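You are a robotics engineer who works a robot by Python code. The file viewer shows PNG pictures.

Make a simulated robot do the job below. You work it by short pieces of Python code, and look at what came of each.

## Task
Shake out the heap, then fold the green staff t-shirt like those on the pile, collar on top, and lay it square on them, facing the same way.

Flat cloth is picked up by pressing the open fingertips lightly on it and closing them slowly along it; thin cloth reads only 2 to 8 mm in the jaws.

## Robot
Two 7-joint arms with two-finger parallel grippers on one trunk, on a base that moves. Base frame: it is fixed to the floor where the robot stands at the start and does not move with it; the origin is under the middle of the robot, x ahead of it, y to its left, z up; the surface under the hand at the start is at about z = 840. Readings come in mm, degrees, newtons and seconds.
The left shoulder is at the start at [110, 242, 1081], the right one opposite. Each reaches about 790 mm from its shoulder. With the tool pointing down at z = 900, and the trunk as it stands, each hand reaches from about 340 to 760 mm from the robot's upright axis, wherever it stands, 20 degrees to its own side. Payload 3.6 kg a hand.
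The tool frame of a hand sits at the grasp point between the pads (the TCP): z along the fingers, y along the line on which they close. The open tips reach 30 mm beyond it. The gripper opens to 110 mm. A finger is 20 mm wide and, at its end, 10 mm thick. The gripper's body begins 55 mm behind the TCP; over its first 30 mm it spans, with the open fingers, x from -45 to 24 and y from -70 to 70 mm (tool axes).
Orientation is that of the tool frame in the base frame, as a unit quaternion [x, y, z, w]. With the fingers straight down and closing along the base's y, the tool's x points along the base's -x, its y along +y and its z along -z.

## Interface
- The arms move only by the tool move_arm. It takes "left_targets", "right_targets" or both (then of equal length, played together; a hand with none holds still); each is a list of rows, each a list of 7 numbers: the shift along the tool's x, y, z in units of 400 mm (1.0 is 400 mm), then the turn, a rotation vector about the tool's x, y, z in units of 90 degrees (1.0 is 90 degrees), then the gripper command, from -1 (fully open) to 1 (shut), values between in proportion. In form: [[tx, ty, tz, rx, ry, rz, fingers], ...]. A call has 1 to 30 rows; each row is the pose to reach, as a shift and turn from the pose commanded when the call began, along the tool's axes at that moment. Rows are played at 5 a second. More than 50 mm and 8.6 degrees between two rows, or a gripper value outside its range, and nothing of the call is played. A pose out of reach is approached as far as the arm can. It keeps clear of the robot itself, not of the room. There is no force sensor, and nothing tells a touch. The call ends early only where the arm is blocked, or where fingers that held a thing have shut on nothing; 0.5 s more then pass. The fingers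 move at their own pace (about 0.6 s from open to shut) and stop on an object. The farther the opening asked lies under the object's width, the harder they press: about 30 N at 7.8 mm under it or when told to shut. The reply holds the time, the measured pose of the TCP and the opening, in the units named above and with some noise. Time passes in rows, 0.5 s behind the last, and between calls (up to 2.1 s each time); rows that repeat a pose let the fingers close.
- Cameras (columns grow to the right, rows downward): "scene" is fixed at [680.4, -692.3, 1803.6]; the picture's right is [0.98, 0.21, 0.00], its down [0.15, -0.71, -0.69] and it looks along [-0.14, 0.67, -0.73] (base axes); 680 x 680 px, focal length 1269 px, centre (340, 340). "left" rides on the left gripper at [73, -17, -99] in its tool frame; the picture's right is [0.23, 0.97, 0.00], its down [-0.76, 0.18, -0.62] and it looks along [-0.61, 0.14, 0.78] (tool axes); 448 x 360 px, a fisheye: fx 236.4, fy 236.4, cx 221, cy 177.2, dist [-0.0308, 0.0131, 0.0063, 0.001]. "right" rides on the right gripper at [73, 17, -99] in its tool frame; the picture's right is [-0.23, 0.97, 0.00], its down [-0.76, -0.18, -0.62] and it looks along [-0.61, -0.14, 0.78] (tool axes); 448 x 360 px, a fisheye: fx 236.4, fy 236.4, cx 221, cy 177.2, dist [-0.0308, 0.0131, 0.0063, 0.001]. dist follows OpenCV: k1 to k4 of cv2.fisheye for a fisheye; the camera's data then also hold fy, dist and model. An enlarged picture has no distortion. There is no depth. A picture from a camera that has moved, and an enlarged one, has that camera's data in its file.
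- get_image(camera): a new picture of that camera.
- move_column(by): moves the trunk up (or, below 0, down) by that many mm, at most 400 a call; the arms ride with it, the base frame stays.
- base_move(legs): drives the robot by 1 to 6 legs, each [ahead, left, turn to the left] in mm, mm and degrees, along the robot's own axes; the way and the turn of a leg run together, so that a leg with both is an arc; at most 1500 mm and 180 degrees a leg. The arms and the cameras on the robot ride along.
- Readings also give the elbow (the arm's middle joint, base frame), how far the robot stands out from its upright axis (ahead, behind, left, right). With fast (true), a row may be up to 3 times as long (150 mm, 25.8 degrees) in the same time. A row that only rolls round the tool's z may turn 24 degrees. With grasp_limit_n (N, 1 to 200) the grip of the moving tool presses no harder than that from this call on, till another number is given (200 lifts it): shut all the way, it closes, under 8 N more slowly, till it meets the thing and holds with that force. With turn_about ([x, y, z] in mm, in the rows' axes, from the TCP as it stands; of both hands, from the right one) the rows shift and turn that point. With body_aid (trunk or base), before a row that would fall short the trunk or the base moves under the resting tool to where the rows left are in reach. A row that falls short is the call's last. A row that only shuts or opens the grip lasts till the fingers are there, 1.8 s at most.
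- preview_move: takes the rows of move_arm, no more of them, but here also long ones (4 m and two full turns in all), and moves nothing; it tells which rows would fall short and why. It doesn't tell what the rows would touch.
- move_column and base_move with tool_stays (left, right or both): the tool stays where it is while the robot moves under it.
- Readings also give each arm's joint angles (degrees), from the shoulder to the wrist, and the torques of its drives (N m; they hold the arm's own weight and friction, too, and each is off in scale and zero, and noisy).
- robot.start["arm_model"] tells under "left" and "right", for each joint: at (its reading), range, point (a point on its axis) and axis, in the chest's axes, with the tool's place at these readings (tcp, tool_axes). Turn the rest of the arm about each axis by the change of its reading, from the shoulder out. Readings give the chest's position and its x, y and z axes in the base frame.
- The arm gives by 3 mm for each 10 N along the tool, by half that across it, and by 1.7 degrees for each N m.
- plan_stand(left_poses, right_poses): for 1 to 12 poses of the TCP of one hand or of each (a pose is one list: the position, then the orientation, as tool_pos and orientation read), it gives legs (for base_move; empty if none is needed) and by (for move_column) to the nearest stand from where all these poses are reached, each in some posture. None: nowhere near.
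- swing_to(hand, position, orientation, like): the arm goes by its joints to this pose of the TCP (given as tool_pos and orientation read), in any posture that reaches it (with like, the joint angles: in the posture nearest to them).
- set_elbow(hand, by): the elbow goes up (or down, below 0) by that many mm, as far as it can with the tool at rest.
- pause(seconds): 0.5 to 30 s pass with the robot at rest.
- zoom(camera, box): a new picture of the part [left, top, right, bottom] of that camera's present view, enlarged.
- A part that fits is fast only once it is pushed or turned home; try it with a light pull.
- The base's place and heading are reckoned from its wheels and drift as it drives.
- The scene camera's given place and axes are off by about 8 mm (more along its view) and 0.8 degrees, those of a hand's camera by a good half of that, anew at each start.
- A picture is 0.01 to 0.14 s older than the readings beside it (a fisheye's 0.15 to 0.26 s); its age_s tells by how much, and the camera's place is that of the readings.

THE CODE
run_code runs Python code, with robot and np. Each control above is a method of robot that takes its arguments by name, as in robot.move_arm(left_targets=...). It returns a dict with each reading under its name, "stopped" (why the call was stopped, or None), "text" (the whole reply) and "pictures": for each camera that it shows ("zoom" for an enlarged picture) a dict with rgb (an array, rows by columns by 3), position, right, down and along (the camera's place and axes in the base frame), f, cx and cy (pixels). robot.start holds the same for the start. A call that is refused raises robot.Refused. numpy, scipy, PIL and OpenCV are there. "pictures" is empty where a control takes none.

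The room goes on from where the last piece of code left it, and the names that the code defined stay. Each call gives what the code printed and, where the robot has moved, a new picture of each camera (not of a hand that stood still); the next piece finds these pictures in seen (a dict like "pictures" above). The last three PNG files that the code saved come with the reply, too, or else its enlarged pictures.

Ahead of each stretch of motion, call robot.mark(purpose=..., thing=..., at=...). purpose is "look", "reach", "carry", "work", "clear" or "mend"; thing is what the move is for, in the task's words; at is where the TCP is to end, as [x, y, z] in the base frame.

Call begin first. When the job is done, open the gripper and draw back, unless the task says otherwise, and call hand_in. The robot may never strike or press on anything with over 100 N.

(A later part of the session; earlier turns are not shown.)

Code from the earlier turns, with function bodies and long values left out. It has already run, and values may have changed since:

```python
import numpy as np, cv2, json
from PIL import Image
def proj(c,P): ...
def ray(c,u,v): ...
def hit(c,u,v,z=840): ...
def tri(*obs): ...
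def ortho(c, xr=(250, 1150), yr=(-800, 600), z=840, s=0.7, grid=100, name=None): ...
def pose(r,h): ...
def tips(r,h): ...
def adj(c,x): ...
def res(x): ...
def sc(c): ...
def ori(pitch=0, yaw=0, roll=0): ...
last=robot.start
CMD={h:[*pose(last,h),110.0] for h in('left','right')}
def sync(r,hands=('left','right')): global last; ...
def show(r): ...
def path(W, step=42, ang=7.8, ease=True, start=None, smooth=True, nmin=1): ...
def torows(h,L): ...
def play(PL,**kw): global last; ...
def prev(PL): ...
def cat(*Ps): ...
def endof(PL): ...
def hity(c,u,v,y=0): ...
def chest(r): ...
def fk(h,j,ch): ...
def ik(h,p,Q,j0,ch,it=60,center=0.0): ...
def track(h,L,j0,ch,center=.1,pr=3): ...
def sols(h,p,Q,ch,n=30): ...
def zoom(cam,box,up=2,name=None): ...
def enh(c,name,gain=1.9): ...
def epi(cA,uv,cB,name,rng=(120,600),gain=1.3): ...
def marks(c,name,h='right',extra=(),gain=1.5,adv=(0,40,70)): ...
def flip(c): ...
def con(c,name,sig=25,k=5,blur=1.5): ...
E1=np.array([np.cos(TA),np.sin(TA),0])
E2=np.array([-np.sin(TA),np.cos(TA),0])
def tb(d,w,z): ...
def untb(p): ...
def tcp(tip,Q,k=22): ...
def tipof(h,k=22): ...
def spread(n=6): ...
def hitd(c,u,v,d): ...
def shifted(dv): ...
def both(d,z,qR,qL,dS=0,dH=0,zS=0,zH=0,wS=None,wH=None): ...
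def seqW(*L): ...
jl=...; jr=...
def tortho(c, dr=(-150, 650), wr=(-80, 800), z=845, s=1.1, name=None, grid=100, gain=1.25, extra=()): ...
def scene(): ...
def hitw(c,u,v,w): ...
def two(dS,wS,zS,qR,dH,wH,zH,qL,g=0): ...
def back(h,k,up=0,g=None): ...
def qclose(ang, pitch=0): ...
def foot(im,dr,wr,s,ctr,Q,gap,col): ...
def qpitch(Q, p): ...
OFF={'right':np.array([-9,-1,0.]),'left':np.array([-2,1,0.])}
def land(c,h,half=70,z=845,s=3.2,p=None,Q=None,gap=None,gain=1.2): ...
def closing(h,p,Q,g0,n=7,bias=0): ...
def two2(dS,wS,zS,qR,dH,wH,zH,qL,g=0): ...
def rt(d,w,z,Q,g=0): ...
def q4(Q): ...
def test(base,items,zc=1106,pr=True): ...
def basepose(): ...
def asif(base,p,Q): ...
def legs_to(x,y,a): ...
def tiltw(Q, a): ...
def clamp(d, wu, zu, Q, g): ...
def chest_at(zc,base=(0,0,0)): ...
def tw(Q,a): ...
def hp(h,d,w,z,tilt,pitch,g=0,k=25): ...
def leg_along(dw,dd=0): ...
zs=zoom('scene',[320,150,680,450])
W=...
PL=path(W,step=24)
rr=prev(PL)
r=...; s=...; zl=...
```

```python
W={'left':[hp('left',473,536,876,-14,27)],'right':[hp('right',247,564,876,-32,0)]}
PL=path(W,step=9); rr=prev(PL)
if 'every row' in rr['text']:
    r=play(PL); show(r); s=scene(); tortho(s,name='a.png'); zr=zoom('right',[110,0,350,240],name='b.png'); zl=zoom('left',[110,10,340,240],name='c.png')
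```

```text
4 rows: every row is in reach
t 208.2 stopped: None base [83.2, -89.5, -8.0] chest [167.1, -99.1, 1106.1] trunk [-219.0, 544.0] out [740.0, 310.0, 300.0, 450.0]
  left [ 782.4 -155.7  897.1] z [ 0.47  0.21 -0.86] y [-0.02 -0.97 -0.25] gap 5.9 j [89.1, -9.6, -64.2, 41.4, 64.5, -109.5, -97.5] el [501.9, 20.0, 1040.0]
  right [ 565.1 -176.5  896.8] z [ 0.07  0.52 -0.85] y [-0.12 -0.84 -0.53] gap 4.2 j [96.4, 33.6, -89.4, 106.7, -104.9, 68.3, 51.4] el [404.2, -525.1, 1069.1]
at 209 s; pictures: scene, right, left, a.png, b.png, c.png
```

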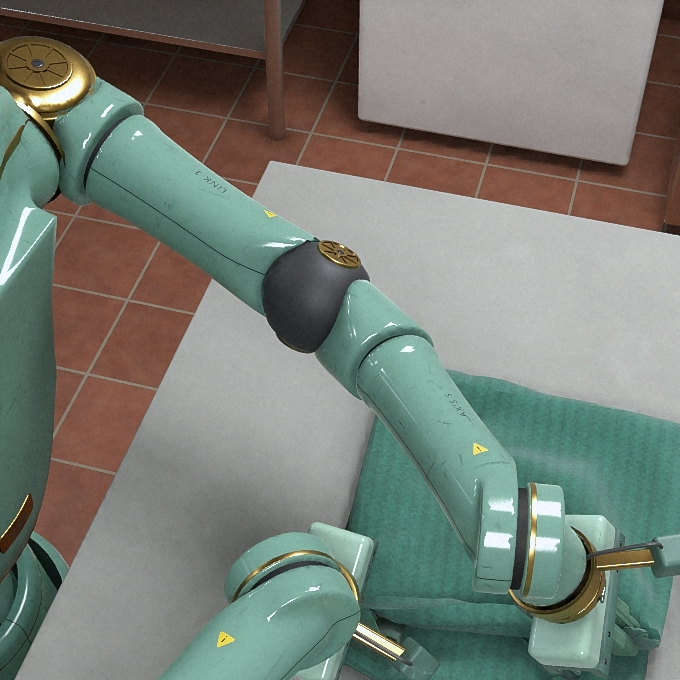

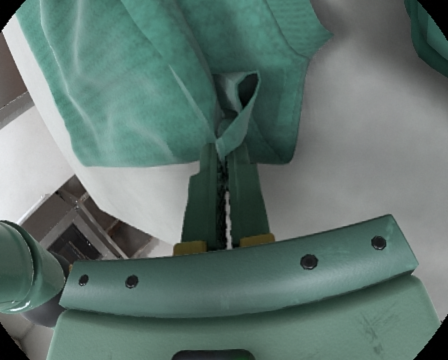

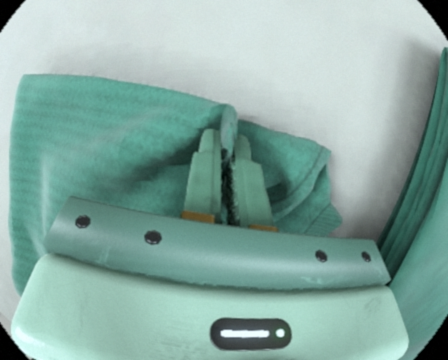

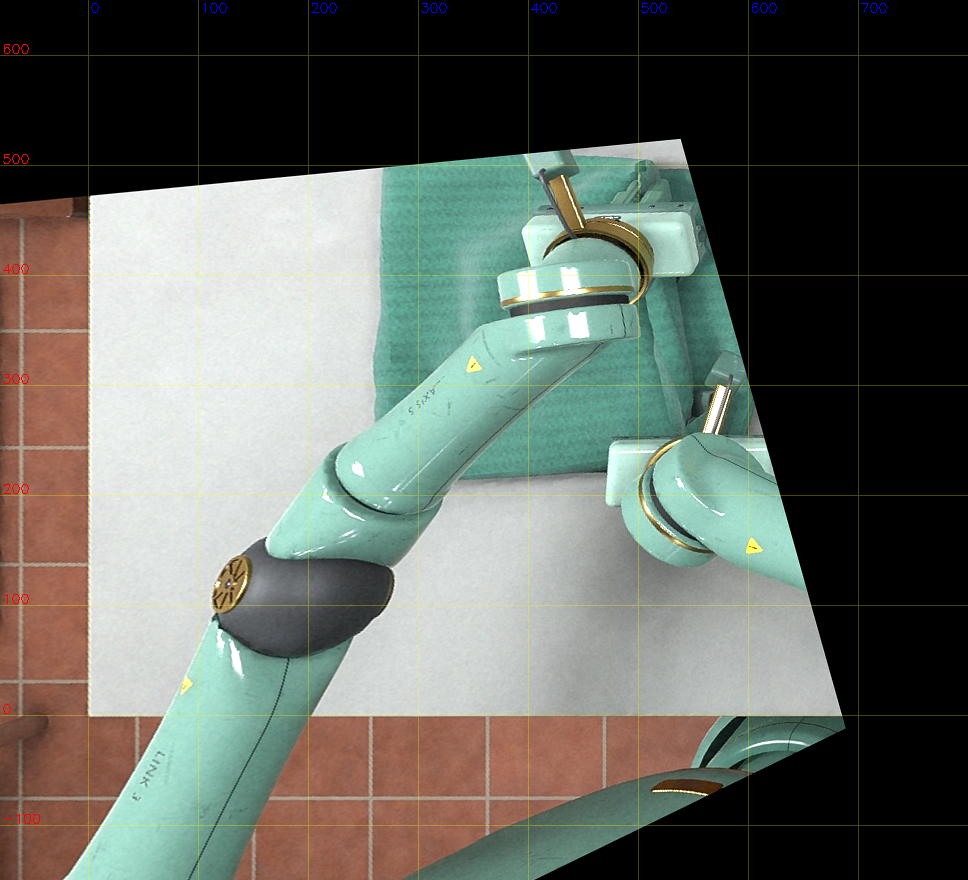

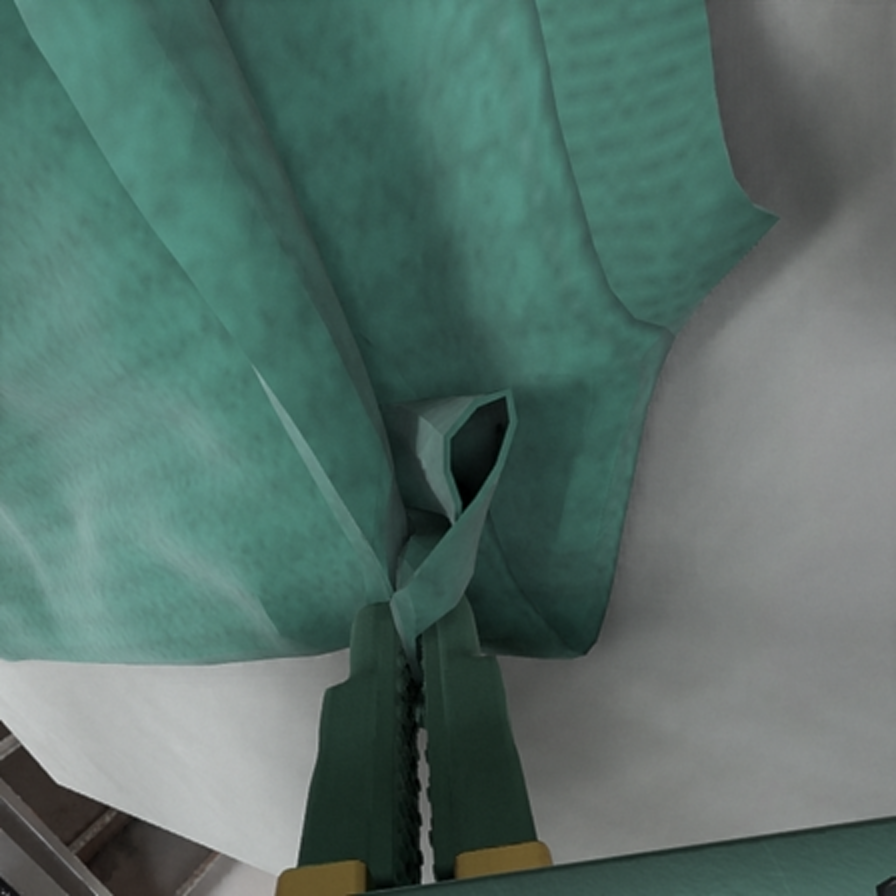

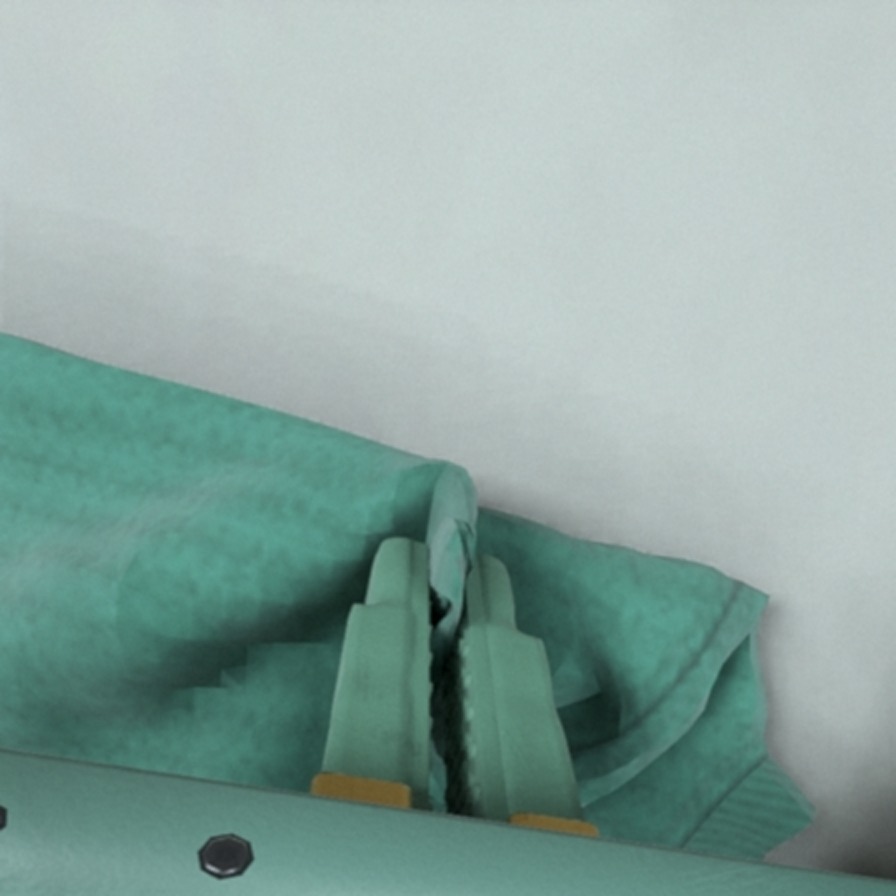

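```python
r=play({h:[(CMD[h][0],CMD[h][1],30)]*3 for h in CMD})
robot.mark(purpose='clear',thing='green staff t-shirt, hem',at=list(map(float,np.round(tb(460,470,990)))))
W={'left':[back('left',45,g=34),hp('left',462,470,985,-5,10,60)],'right':[back('right',45,g=34),hp('right',245,490,985,-12,0,60)]}
PL=path(W,step=28); rr=prev(PL)
if 'every row' in rr['text']:
    r=play(PL); show(r); s=scene(); tortho(s,name='a.png')
    tortho(zoom('left',[60,0,420,230]),dr=(180,560),wr=(220,760),z=855,s=1.8,grid=50,gain=1,name='b.png')
    tortho(zoom('right',[60,0,420,230]),dr=(180,560),wr=(220,760),z=855,s=1.8,grid=50,gain=1.1,name='c.png')
```

```text
8 rows: every row is in reach
t 218.8 stopped: None base [83.2, -89.5, -8.0] chest [167.3, -99.2, 1106.0] trunk [-219.0, 544.0] out [770.0, 310.0, 300.0, 320.0]
  left [ 782.6  -85.  1009.3] z [ 0.18  0.07 -0.98] y [-0.12 -0.99 -0.09] gap 59.1 j [99.5, -3.7, -44.3, 37.7, 89.6, -136.0, -101.0] el [520.9, 56.0, 1103.0]
  right [ 569.5  -95.4 1009.4] z [ 0.03  0.21 -0.98] y [-0.14 -0.97 -0.21] gap 58.8 j [118.4, 8.7, -91.6, 88.9, -101.3, 94.7, 51.7] el [450.0, -400.1, 1183.0]
at 219 s; pictures: scene, right, left, a.png, b.png, c.png
```

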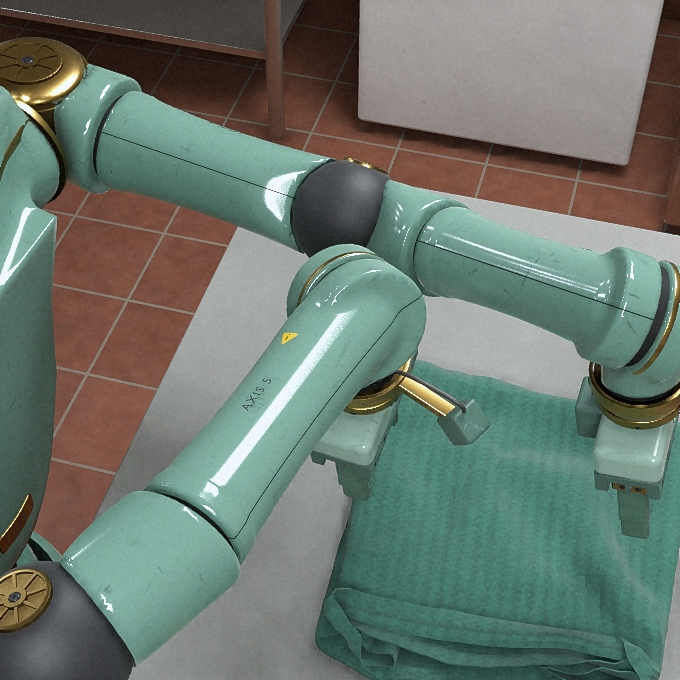

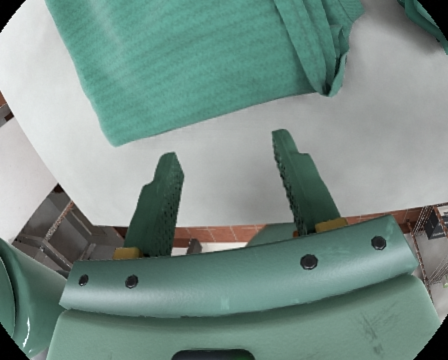

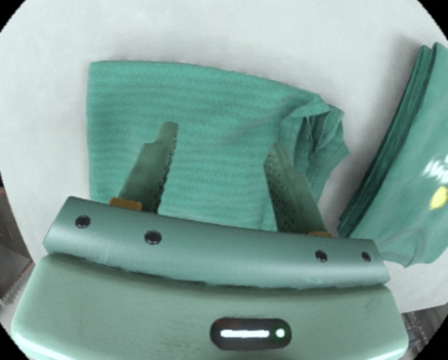

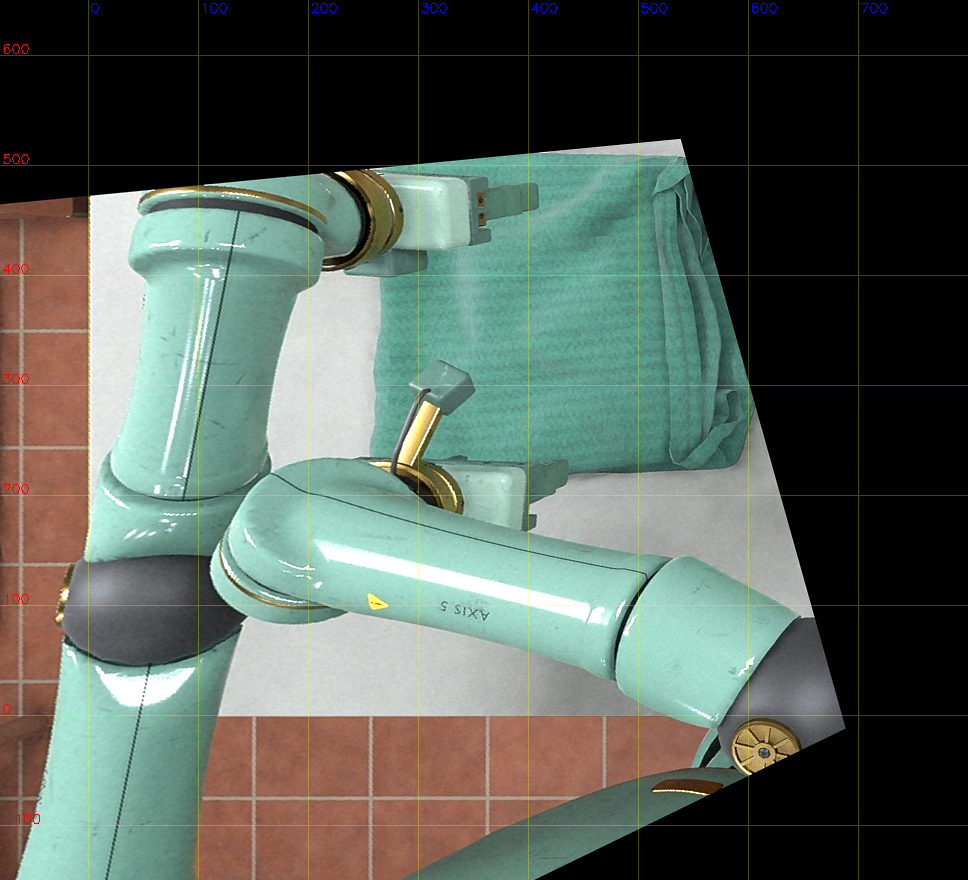

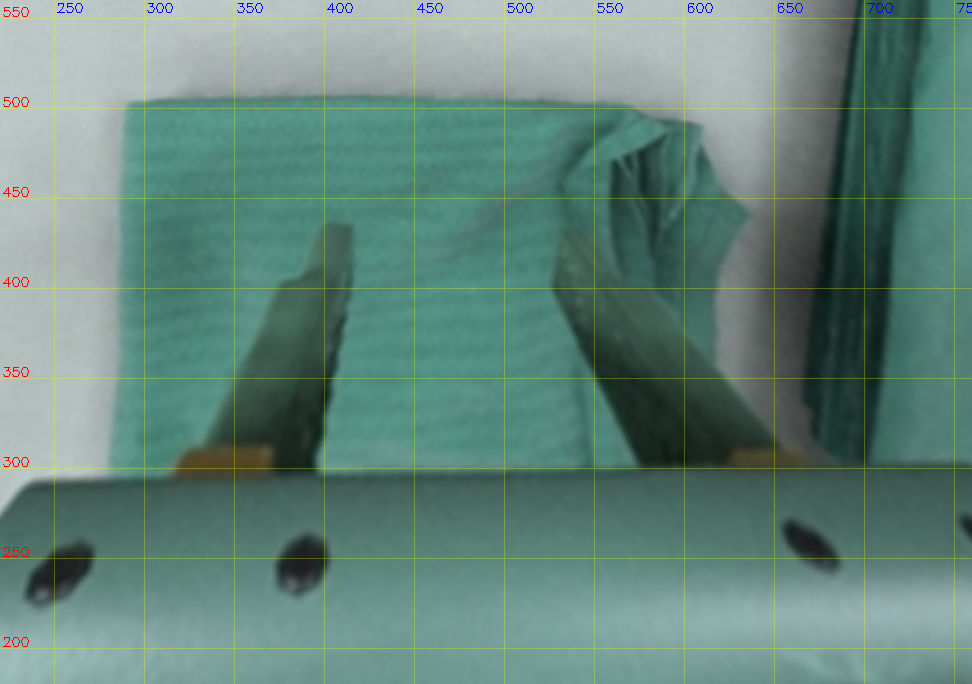

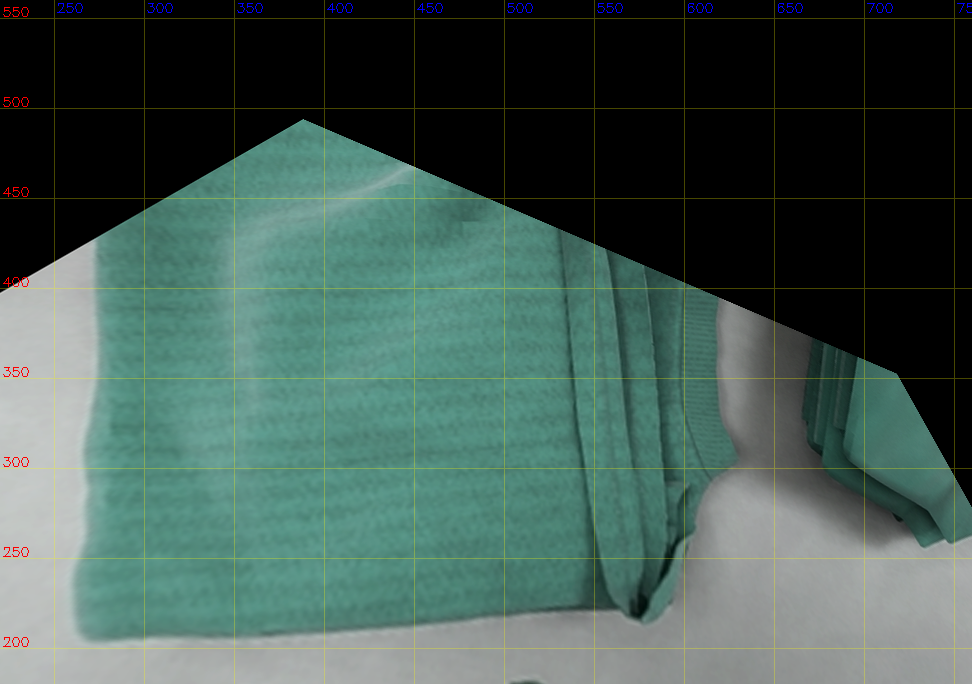

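```python
zs=zoom('scene',[300,560,490,680]); enh(zs,'a.png',1.4)
zs2=zoom('scene',[500,580,680,680]); enh(zs2,'b.png',1.4)
zr=zoom('right',[265,0,375,110]); zl=zoom('left',[255,80,355,190])
Image.fromarray(np.hstack([np.clip(zr['rgb']*1.3,0,255).astype(np.uint8),np.clip(zl['rgb']*1.2,0,255).astype(np.uint8)])).save('c.png')
```

```text
at 219 s; pictures: a.png, b.png, c.png
```

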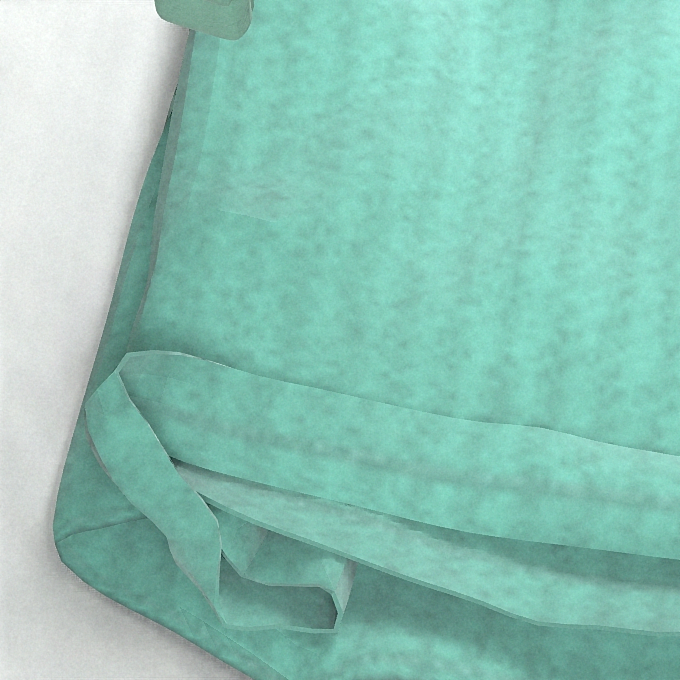

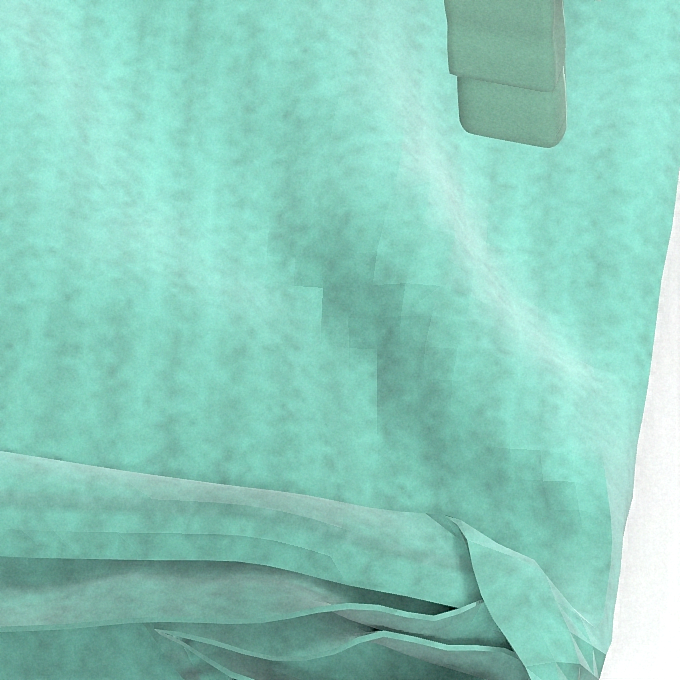

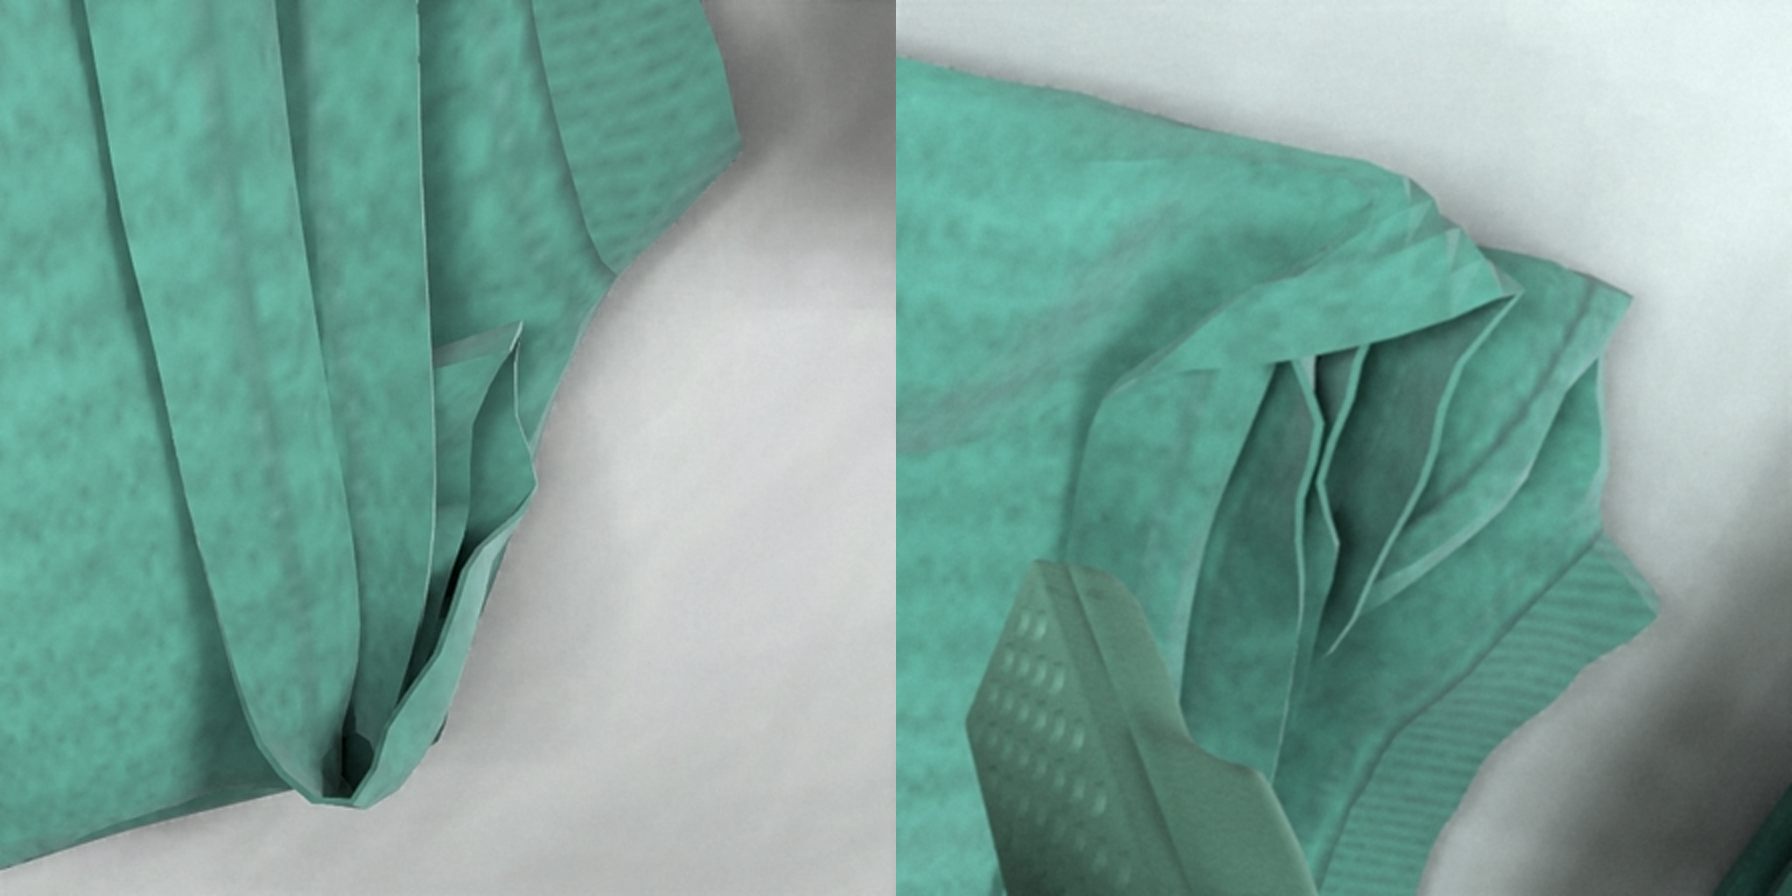

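```python
c=scene()
tortho(c,(150,560),(200,720),855,2.0,'t1.png',50,1.0) if False else None
import inspect
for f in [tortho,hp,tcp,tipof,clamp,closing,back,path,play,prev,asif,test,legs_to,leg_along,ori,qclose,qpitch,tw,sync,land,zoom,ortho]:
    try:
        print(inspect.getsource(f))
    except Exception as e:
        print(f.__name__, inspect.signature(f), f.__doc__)
print(last['text'])
```

```text
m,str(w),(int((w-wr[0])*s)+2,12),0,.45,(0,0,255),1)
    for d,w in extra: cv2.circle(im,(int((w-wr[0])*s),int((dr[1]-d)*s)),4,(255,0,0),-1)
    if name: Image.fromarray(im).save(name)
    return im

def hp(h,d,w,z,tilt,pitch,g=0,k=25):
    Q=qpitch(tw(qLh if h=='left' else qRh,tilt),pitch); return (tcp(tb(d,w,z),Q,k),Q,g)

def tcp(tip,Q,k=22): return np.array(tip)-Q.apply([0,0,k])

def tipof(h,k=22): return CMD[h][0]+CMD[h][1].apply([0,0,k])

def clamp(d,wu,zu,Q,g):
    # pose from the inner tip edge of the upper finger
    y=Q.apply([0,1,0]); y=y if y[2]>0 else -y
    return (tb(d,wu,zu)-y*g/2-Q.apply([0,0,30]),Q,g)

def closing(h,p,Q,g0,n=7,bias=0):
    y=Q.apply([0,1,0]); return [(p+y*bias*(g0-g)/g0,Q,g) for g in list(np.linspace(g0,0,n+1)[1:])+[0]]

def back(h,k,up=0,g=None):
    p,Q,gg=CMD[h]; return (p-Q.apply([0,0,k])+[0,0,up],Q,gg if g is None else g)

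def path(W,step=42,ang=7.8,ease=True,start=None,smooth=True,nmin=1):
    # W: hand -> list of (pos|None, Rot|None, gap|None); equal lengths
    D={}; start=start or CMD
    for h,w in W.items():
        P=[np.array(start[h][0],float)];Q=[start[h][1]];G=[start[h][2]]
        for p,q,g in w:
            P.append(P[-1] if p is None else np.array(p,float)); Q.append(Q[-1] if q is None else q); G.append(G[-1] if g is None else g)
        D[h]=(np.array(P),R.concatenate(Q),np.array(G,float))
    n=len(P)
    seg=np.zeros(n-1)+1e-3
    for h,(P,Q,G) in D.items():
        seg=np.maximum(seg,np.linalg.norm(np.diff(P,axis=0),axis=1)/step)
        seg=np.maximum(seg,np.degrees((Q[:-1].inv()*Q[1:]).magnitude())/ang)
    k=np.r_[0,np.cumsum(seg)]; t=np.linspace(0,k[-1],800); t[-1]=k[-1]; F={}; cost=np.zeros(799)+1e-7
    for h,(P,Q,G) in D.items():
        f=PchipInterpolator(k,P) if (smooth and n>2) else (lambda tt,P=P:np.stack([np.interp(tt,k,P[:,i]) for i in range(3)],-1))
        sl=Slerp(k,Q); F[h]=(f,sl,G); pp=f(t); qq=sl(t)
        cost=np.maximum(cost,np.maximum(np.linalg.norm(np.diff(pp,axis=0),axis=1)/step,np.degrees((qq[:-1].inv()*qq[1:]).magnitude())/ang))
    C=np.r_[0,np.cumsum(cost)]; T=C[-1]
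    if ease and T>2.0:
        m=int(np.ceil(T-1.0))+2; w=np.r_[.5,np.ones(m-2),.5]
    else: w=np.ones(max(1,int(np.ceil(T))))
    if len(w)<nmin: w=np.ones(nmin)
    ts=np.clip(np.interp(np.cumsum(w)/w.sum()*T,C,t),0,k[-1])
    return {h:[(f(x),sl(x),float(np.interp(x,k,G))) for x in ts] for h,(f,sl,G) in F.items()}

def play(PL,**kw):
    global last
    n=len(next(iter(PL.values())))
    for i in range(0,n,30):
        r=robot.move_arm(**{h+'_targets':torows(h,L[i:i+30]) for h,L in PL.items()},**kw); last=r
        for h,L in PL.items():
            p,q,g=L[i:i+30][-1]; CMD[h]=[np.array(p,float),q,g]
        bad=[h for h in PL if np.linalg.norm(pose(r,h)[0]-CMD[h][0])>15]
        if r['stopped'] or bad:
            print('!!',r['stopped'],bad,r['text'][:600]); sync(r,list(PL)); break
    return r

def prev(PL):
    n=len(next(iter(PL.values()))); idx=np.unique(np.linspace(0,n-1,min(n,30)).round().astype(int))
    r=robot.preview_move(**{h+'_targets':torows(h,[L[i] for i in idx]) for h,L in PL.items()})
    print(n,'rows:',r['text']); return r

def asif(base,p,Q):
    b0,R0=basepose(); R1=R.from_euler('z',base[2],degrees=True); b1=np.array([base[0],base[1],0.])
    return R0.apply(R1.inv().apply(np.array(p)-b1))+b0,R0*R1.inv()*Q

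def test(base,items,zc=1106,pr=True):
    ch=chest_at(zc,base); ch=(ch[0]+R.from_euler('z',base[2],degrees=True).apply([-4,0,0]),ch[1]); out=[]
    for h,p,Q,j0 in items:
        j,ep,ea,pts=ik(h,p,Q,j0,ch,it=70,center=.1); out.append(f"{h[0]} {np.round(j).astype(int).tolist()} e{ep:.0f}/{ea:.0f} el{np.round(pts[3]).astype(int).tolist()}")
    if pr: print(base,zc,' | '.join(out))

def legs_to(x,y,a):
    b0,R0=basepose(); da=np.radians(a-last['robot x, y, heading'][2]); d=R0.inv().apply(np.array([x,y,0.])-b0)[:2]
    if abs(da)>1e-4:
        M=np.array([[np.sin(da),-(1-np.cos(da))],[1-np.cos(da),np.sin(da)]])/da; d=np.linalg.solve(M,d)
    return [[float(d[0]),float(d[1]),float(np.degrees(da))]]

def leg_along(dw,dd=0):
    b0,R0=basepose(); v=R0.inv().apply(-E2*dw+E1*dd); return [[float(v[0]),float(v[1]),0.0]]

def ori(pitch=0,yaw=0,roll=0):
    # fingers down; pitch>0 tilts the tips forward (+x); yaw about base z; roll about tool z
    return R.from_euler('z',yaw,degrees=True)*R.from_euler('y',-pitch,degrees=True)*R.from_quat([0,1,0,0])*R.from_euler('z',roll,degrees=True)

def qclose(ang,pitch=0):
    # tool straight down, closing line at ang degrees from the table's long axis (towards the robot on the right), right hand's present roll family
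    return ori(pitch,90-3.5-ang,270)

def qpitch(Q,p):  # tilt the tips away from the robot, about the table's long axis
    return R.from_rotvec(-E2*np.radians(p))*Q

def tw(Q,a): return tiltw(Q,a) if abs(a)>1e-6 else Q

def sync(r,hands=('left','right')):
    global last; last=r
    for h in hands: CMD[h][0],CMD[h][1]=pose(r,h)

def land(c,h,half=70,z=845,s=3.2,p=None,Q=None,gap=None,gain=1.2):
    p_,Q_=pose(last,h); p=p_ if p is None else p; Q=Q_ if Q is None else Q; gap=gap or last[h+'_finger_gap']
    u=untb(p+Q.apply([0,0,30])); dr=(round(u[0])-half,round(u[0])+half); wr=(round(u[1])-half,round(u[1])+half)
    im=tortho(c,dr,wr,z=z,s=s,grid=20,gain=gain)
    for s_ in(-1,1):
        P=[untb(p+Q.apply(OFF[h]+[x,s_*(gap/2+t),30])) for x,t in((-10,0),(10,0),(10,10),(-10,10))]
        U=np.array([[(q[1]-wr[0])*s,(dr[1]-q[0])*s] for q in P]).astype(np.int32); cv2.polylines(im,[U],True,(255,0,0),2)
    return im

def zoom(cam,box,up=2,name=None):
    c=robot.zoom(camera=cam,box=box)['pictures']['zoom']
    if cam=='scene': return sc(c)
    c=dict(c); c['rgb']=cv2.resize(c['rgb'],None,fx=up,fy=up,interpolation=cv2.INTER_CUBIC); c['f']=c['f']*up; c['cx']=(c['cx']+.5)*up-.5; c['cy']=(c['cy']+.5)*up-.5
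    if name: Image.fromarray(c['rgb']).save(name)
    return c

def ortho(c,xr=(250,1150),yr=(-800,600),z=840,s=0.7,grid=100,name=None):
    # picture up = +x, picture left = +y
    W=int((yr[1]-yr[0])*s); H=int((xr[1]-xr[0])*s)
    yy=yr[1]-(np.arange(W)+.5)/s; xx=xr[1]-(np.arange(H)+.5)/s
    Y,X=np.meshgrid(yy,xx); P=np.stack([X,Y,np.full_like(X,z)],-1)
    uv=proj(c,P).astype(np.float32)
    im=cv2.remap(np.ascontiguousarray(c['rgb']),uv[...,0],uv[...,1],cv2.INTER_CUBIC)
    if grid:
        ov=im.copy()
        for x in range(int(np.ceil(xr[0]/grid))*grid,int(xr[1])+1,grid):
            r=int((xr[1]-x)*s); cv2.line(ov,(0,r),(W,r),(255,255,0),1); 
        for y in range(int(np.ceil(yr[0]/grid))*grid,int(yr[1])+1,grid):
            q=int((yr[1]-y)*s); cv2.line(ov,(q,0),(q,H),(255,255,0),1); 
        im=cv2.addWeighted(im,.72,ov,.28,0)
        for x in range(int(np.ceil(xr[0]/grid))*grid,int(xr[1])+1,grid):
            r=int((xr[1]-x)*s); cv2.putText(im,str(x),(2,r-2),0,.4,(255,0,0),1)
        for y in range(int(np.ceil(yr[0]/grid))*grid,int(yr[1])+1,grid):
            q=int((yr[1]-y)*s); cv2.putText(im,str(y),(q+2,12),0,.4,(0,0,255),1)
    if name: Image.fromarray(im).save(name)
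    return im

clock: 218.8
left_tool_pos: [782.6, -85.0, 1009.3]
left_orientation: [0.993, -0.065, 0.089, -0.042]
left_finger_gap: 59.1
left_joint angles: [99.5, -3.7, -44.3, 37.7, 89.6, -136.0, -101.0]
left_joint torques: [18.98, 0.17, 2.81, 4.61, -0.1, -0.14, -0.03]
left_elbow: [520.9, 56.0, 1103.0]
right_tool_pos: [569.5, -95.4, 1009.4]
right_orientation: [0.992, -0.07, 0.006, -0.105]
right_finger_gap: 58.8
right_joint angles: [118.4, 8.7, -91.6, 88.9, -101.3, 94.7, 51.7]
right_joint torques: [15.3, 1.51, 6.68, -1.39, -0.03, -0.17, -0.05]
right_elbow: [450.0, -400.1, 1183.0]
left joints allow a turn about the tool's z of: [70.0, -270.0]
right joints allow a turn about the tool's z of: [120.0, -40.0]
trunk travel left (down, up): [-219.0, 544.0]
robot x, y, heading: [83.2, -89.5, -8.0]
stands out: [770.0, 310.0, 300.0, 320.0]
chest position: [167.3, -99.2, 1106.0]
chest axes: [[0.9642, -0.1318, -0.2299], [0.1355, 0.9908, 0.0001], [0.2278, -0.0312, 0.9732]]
at 219 s; pictures: none, as the robot has not moved
```

```python
print(OFF)
c=scene()
Image.fromarray(c['rgb']).save('s0.png')
L=robot.get_image(camera='left')['pictures']['left']; Rr=robot.get_image(camera='right')['pictures']['right']
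cl=zoom('left',[0,0,448,360]); cr=zoom('right',[0,0,448,360])
Image.fromarray(np.hstack([cv2.resize(L['rgb'],None,fx=2,fy=2,interpolation=cv2.INTER_CUBIC),cv2.resize(Rr['rgb'],None,fx=2,fy=2,interpolation=cv2.INTER_CUBIC)])).save('h0.png')
a=tortho(c,(170,540),(220,760),z=855,s=1.8,grid=50,name='t1.png')
```

```text
{'right': array([-9., -1.,  0.]), 'left': array([-2.,  1.,  0.])}
at 219 s; pictures: s0.png, h0.png, t1.png
```

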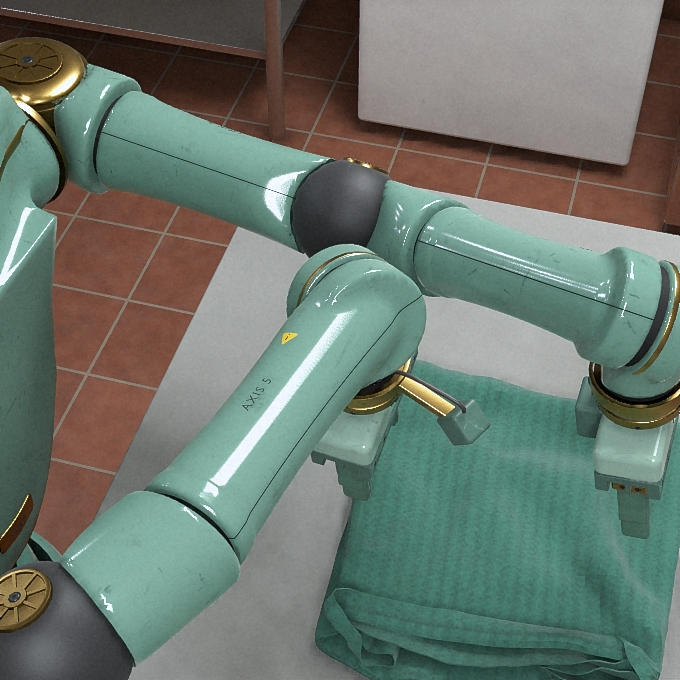

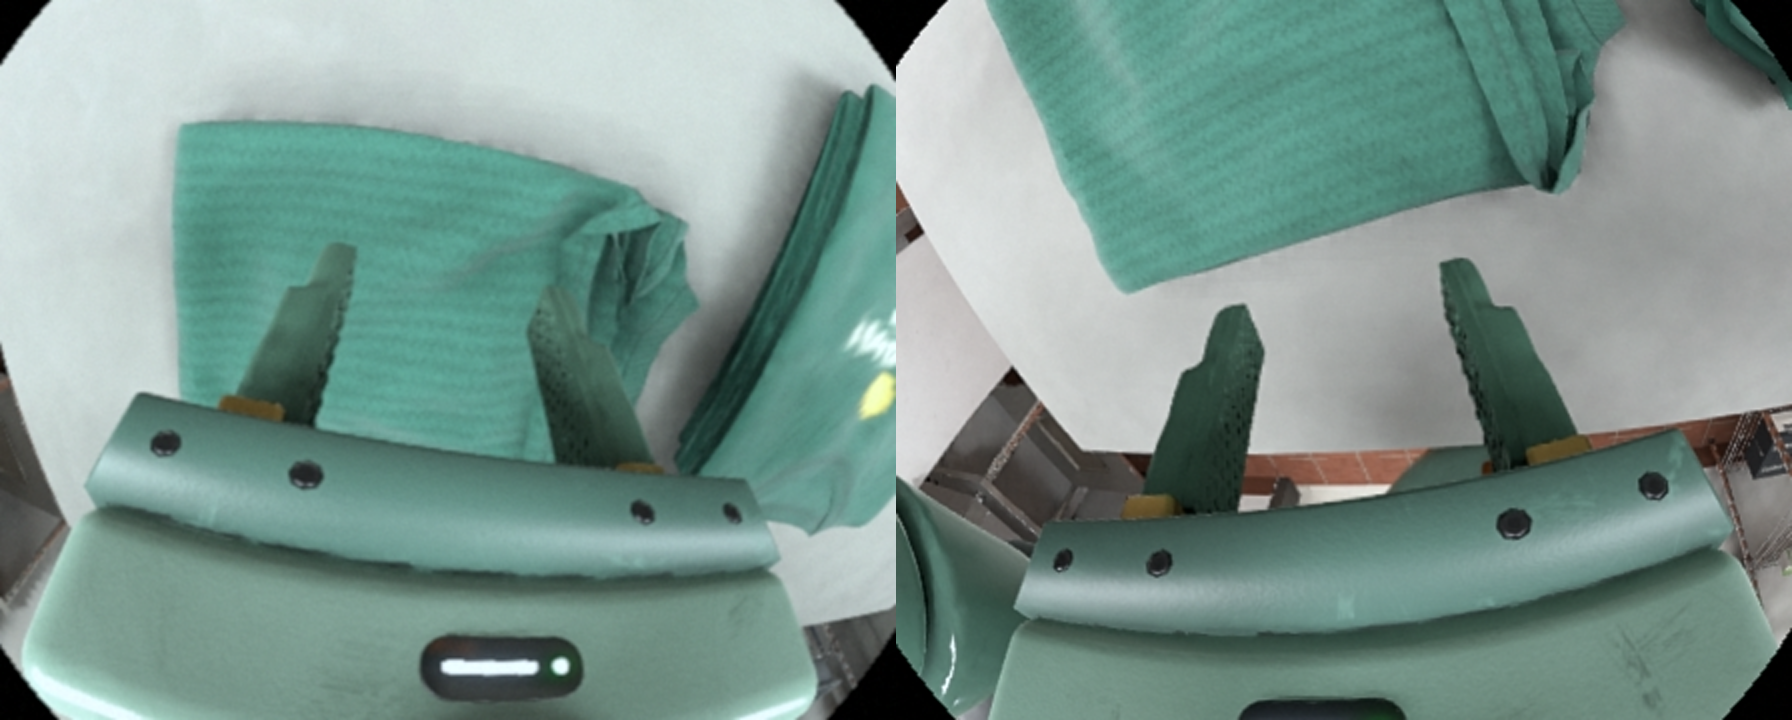

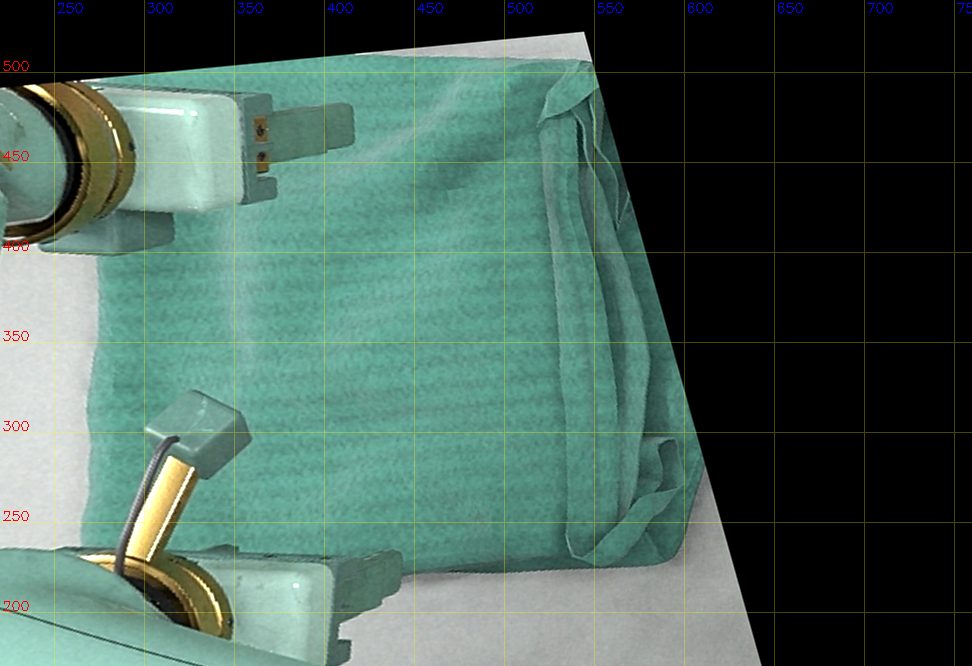

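```python
z1=zoom('scene',[300,560,480,680]); z2=zoom('scene',[500,560,680,680])
Image.fromarray(np.vstack([enh(z1['rgb']) if False else np.clip(z1['rgb']*1.4,0,255).astype(np.uint8),np.clip(z2['rgb']*1.4,0,255).astype(np.uint8)])).save('z1.png')
zl=zoom('left',[250,70,380,220],name='z2.png'); zr=zoom('right',[250,0,400,120],name='z3.png')
```

```text
at 219 s; pictures: z1.png, z2.png, z3.png
```

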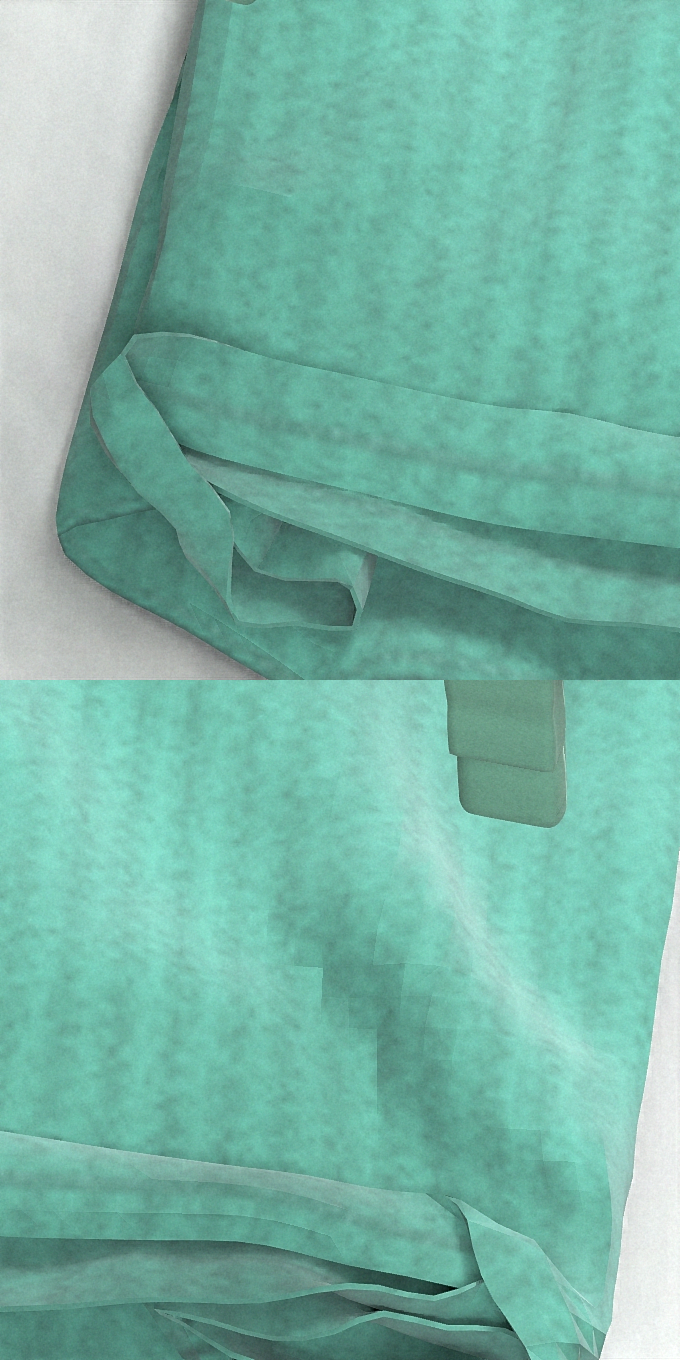

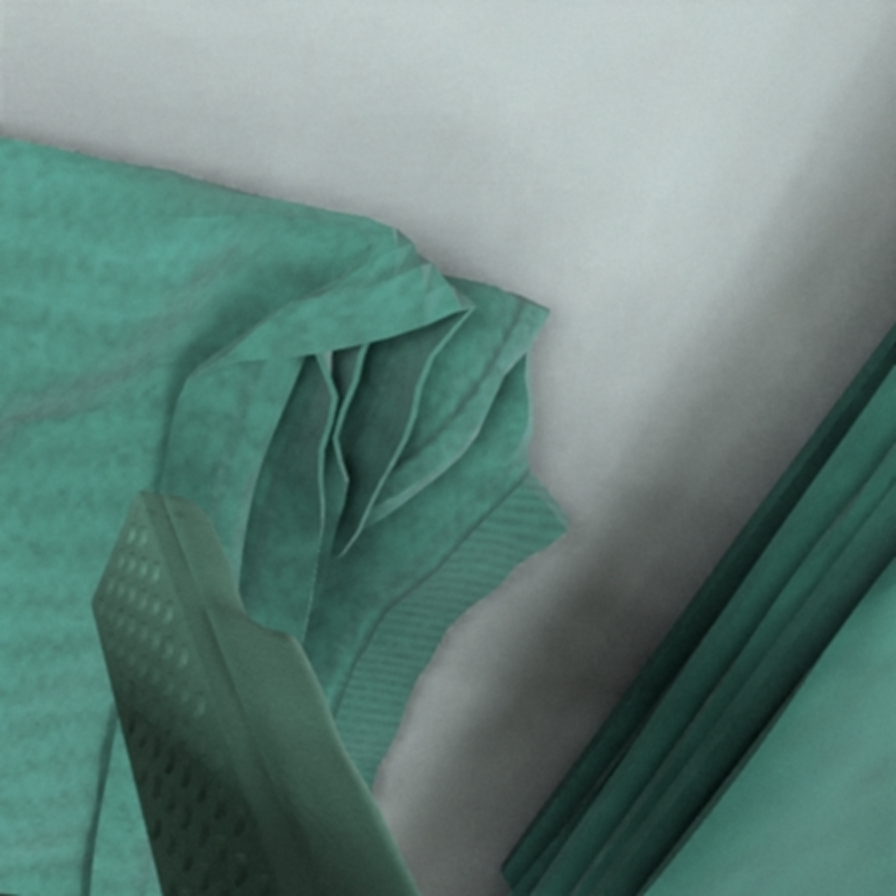

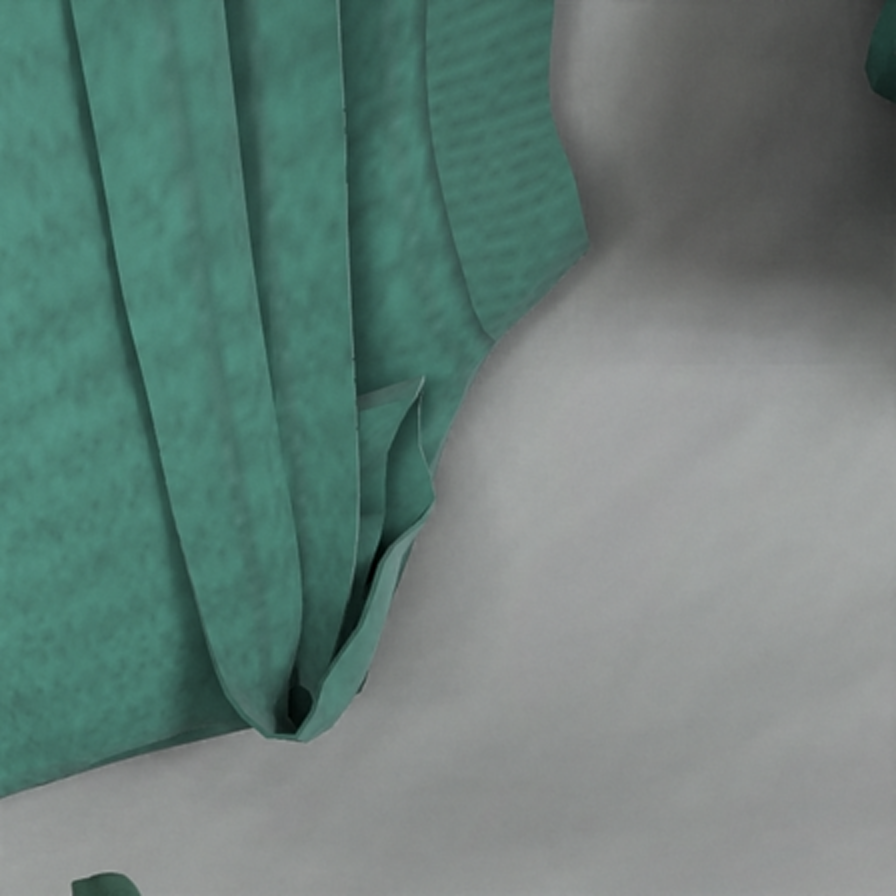

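```python
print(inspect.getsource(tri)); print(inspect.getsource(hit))
def T(c1,u1,c2,u2):
    r=tri([(c1,u1),(c2,u2)]) if len(inspect.signature(tri).parameters)==1 else tri(c1,u1,c2,u2)
    return r
print(z1['rgb'].shape,zl['rgb'].shape)
for nm,a,b,c2,u2 in [('far band corner',z2,(452,1195-680),zl,(187,380)),('far cuff tip',z2,(598,1355-680),zl,(470,308)),('near flap corner',z1,(352,626),zr,(422,378)),('near flap bend',z1,(233,620),zr,(433,500)),('near cuff',z1,(128,345),zr,(275,735))]:
    r=T(a,b,c2,u2); print(nm,r, np.round(untb(r[0] if isinstance(r,tuple) else r)))
for h in ('left','right'): print(h,np.round(untb(tipof(h,30))))
jl=last['left_joint angles']; jr=last['right_joint angles']
for base in [(85,-180,-9),(85,-230,-10),(85,-280,-10),(85,-320,-12)]:
    for w,t in((515,15),(580,-8)):
        pl=hp('left',465,w,850,t,10,k=30); pr=hp('right',255,w,850,t,0,k=30)
        test(base,[('left',pl[0],pl[1],jl),('right',pr[0],pr[1],jr)])
print({h:[j['range'] for j in robot.start['arm_model'][h]['joints']] if 'joints' in robot.start['arm_model'][h] else robot.start['arm_model'][h].keys() for h in('left','right')})
```

```text
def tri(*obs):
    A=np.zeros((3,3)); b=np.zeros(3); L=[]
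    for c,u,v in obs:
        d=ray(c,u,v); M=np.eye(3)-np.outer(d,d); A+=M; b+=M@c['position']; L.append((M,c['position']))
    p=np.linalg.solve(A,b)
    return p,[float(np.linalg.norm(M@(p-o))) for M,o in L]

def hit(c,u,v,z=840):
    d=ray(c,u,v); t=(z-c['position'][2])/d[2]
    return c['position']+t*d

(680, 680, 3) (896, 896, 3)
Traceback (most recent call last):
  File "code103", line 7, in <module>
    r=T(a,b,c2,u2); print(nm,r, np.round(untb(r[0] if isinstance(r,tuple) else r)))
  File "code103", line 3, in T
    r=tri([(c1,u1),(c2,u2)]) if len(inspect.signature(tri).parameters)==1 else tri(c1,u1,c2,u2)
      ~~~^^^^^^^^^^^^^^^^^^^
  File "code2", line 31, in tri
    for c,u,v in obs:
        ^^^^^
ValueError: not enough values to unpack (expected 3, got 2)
at 219 s; pictures: none, as the robot has not moved
```

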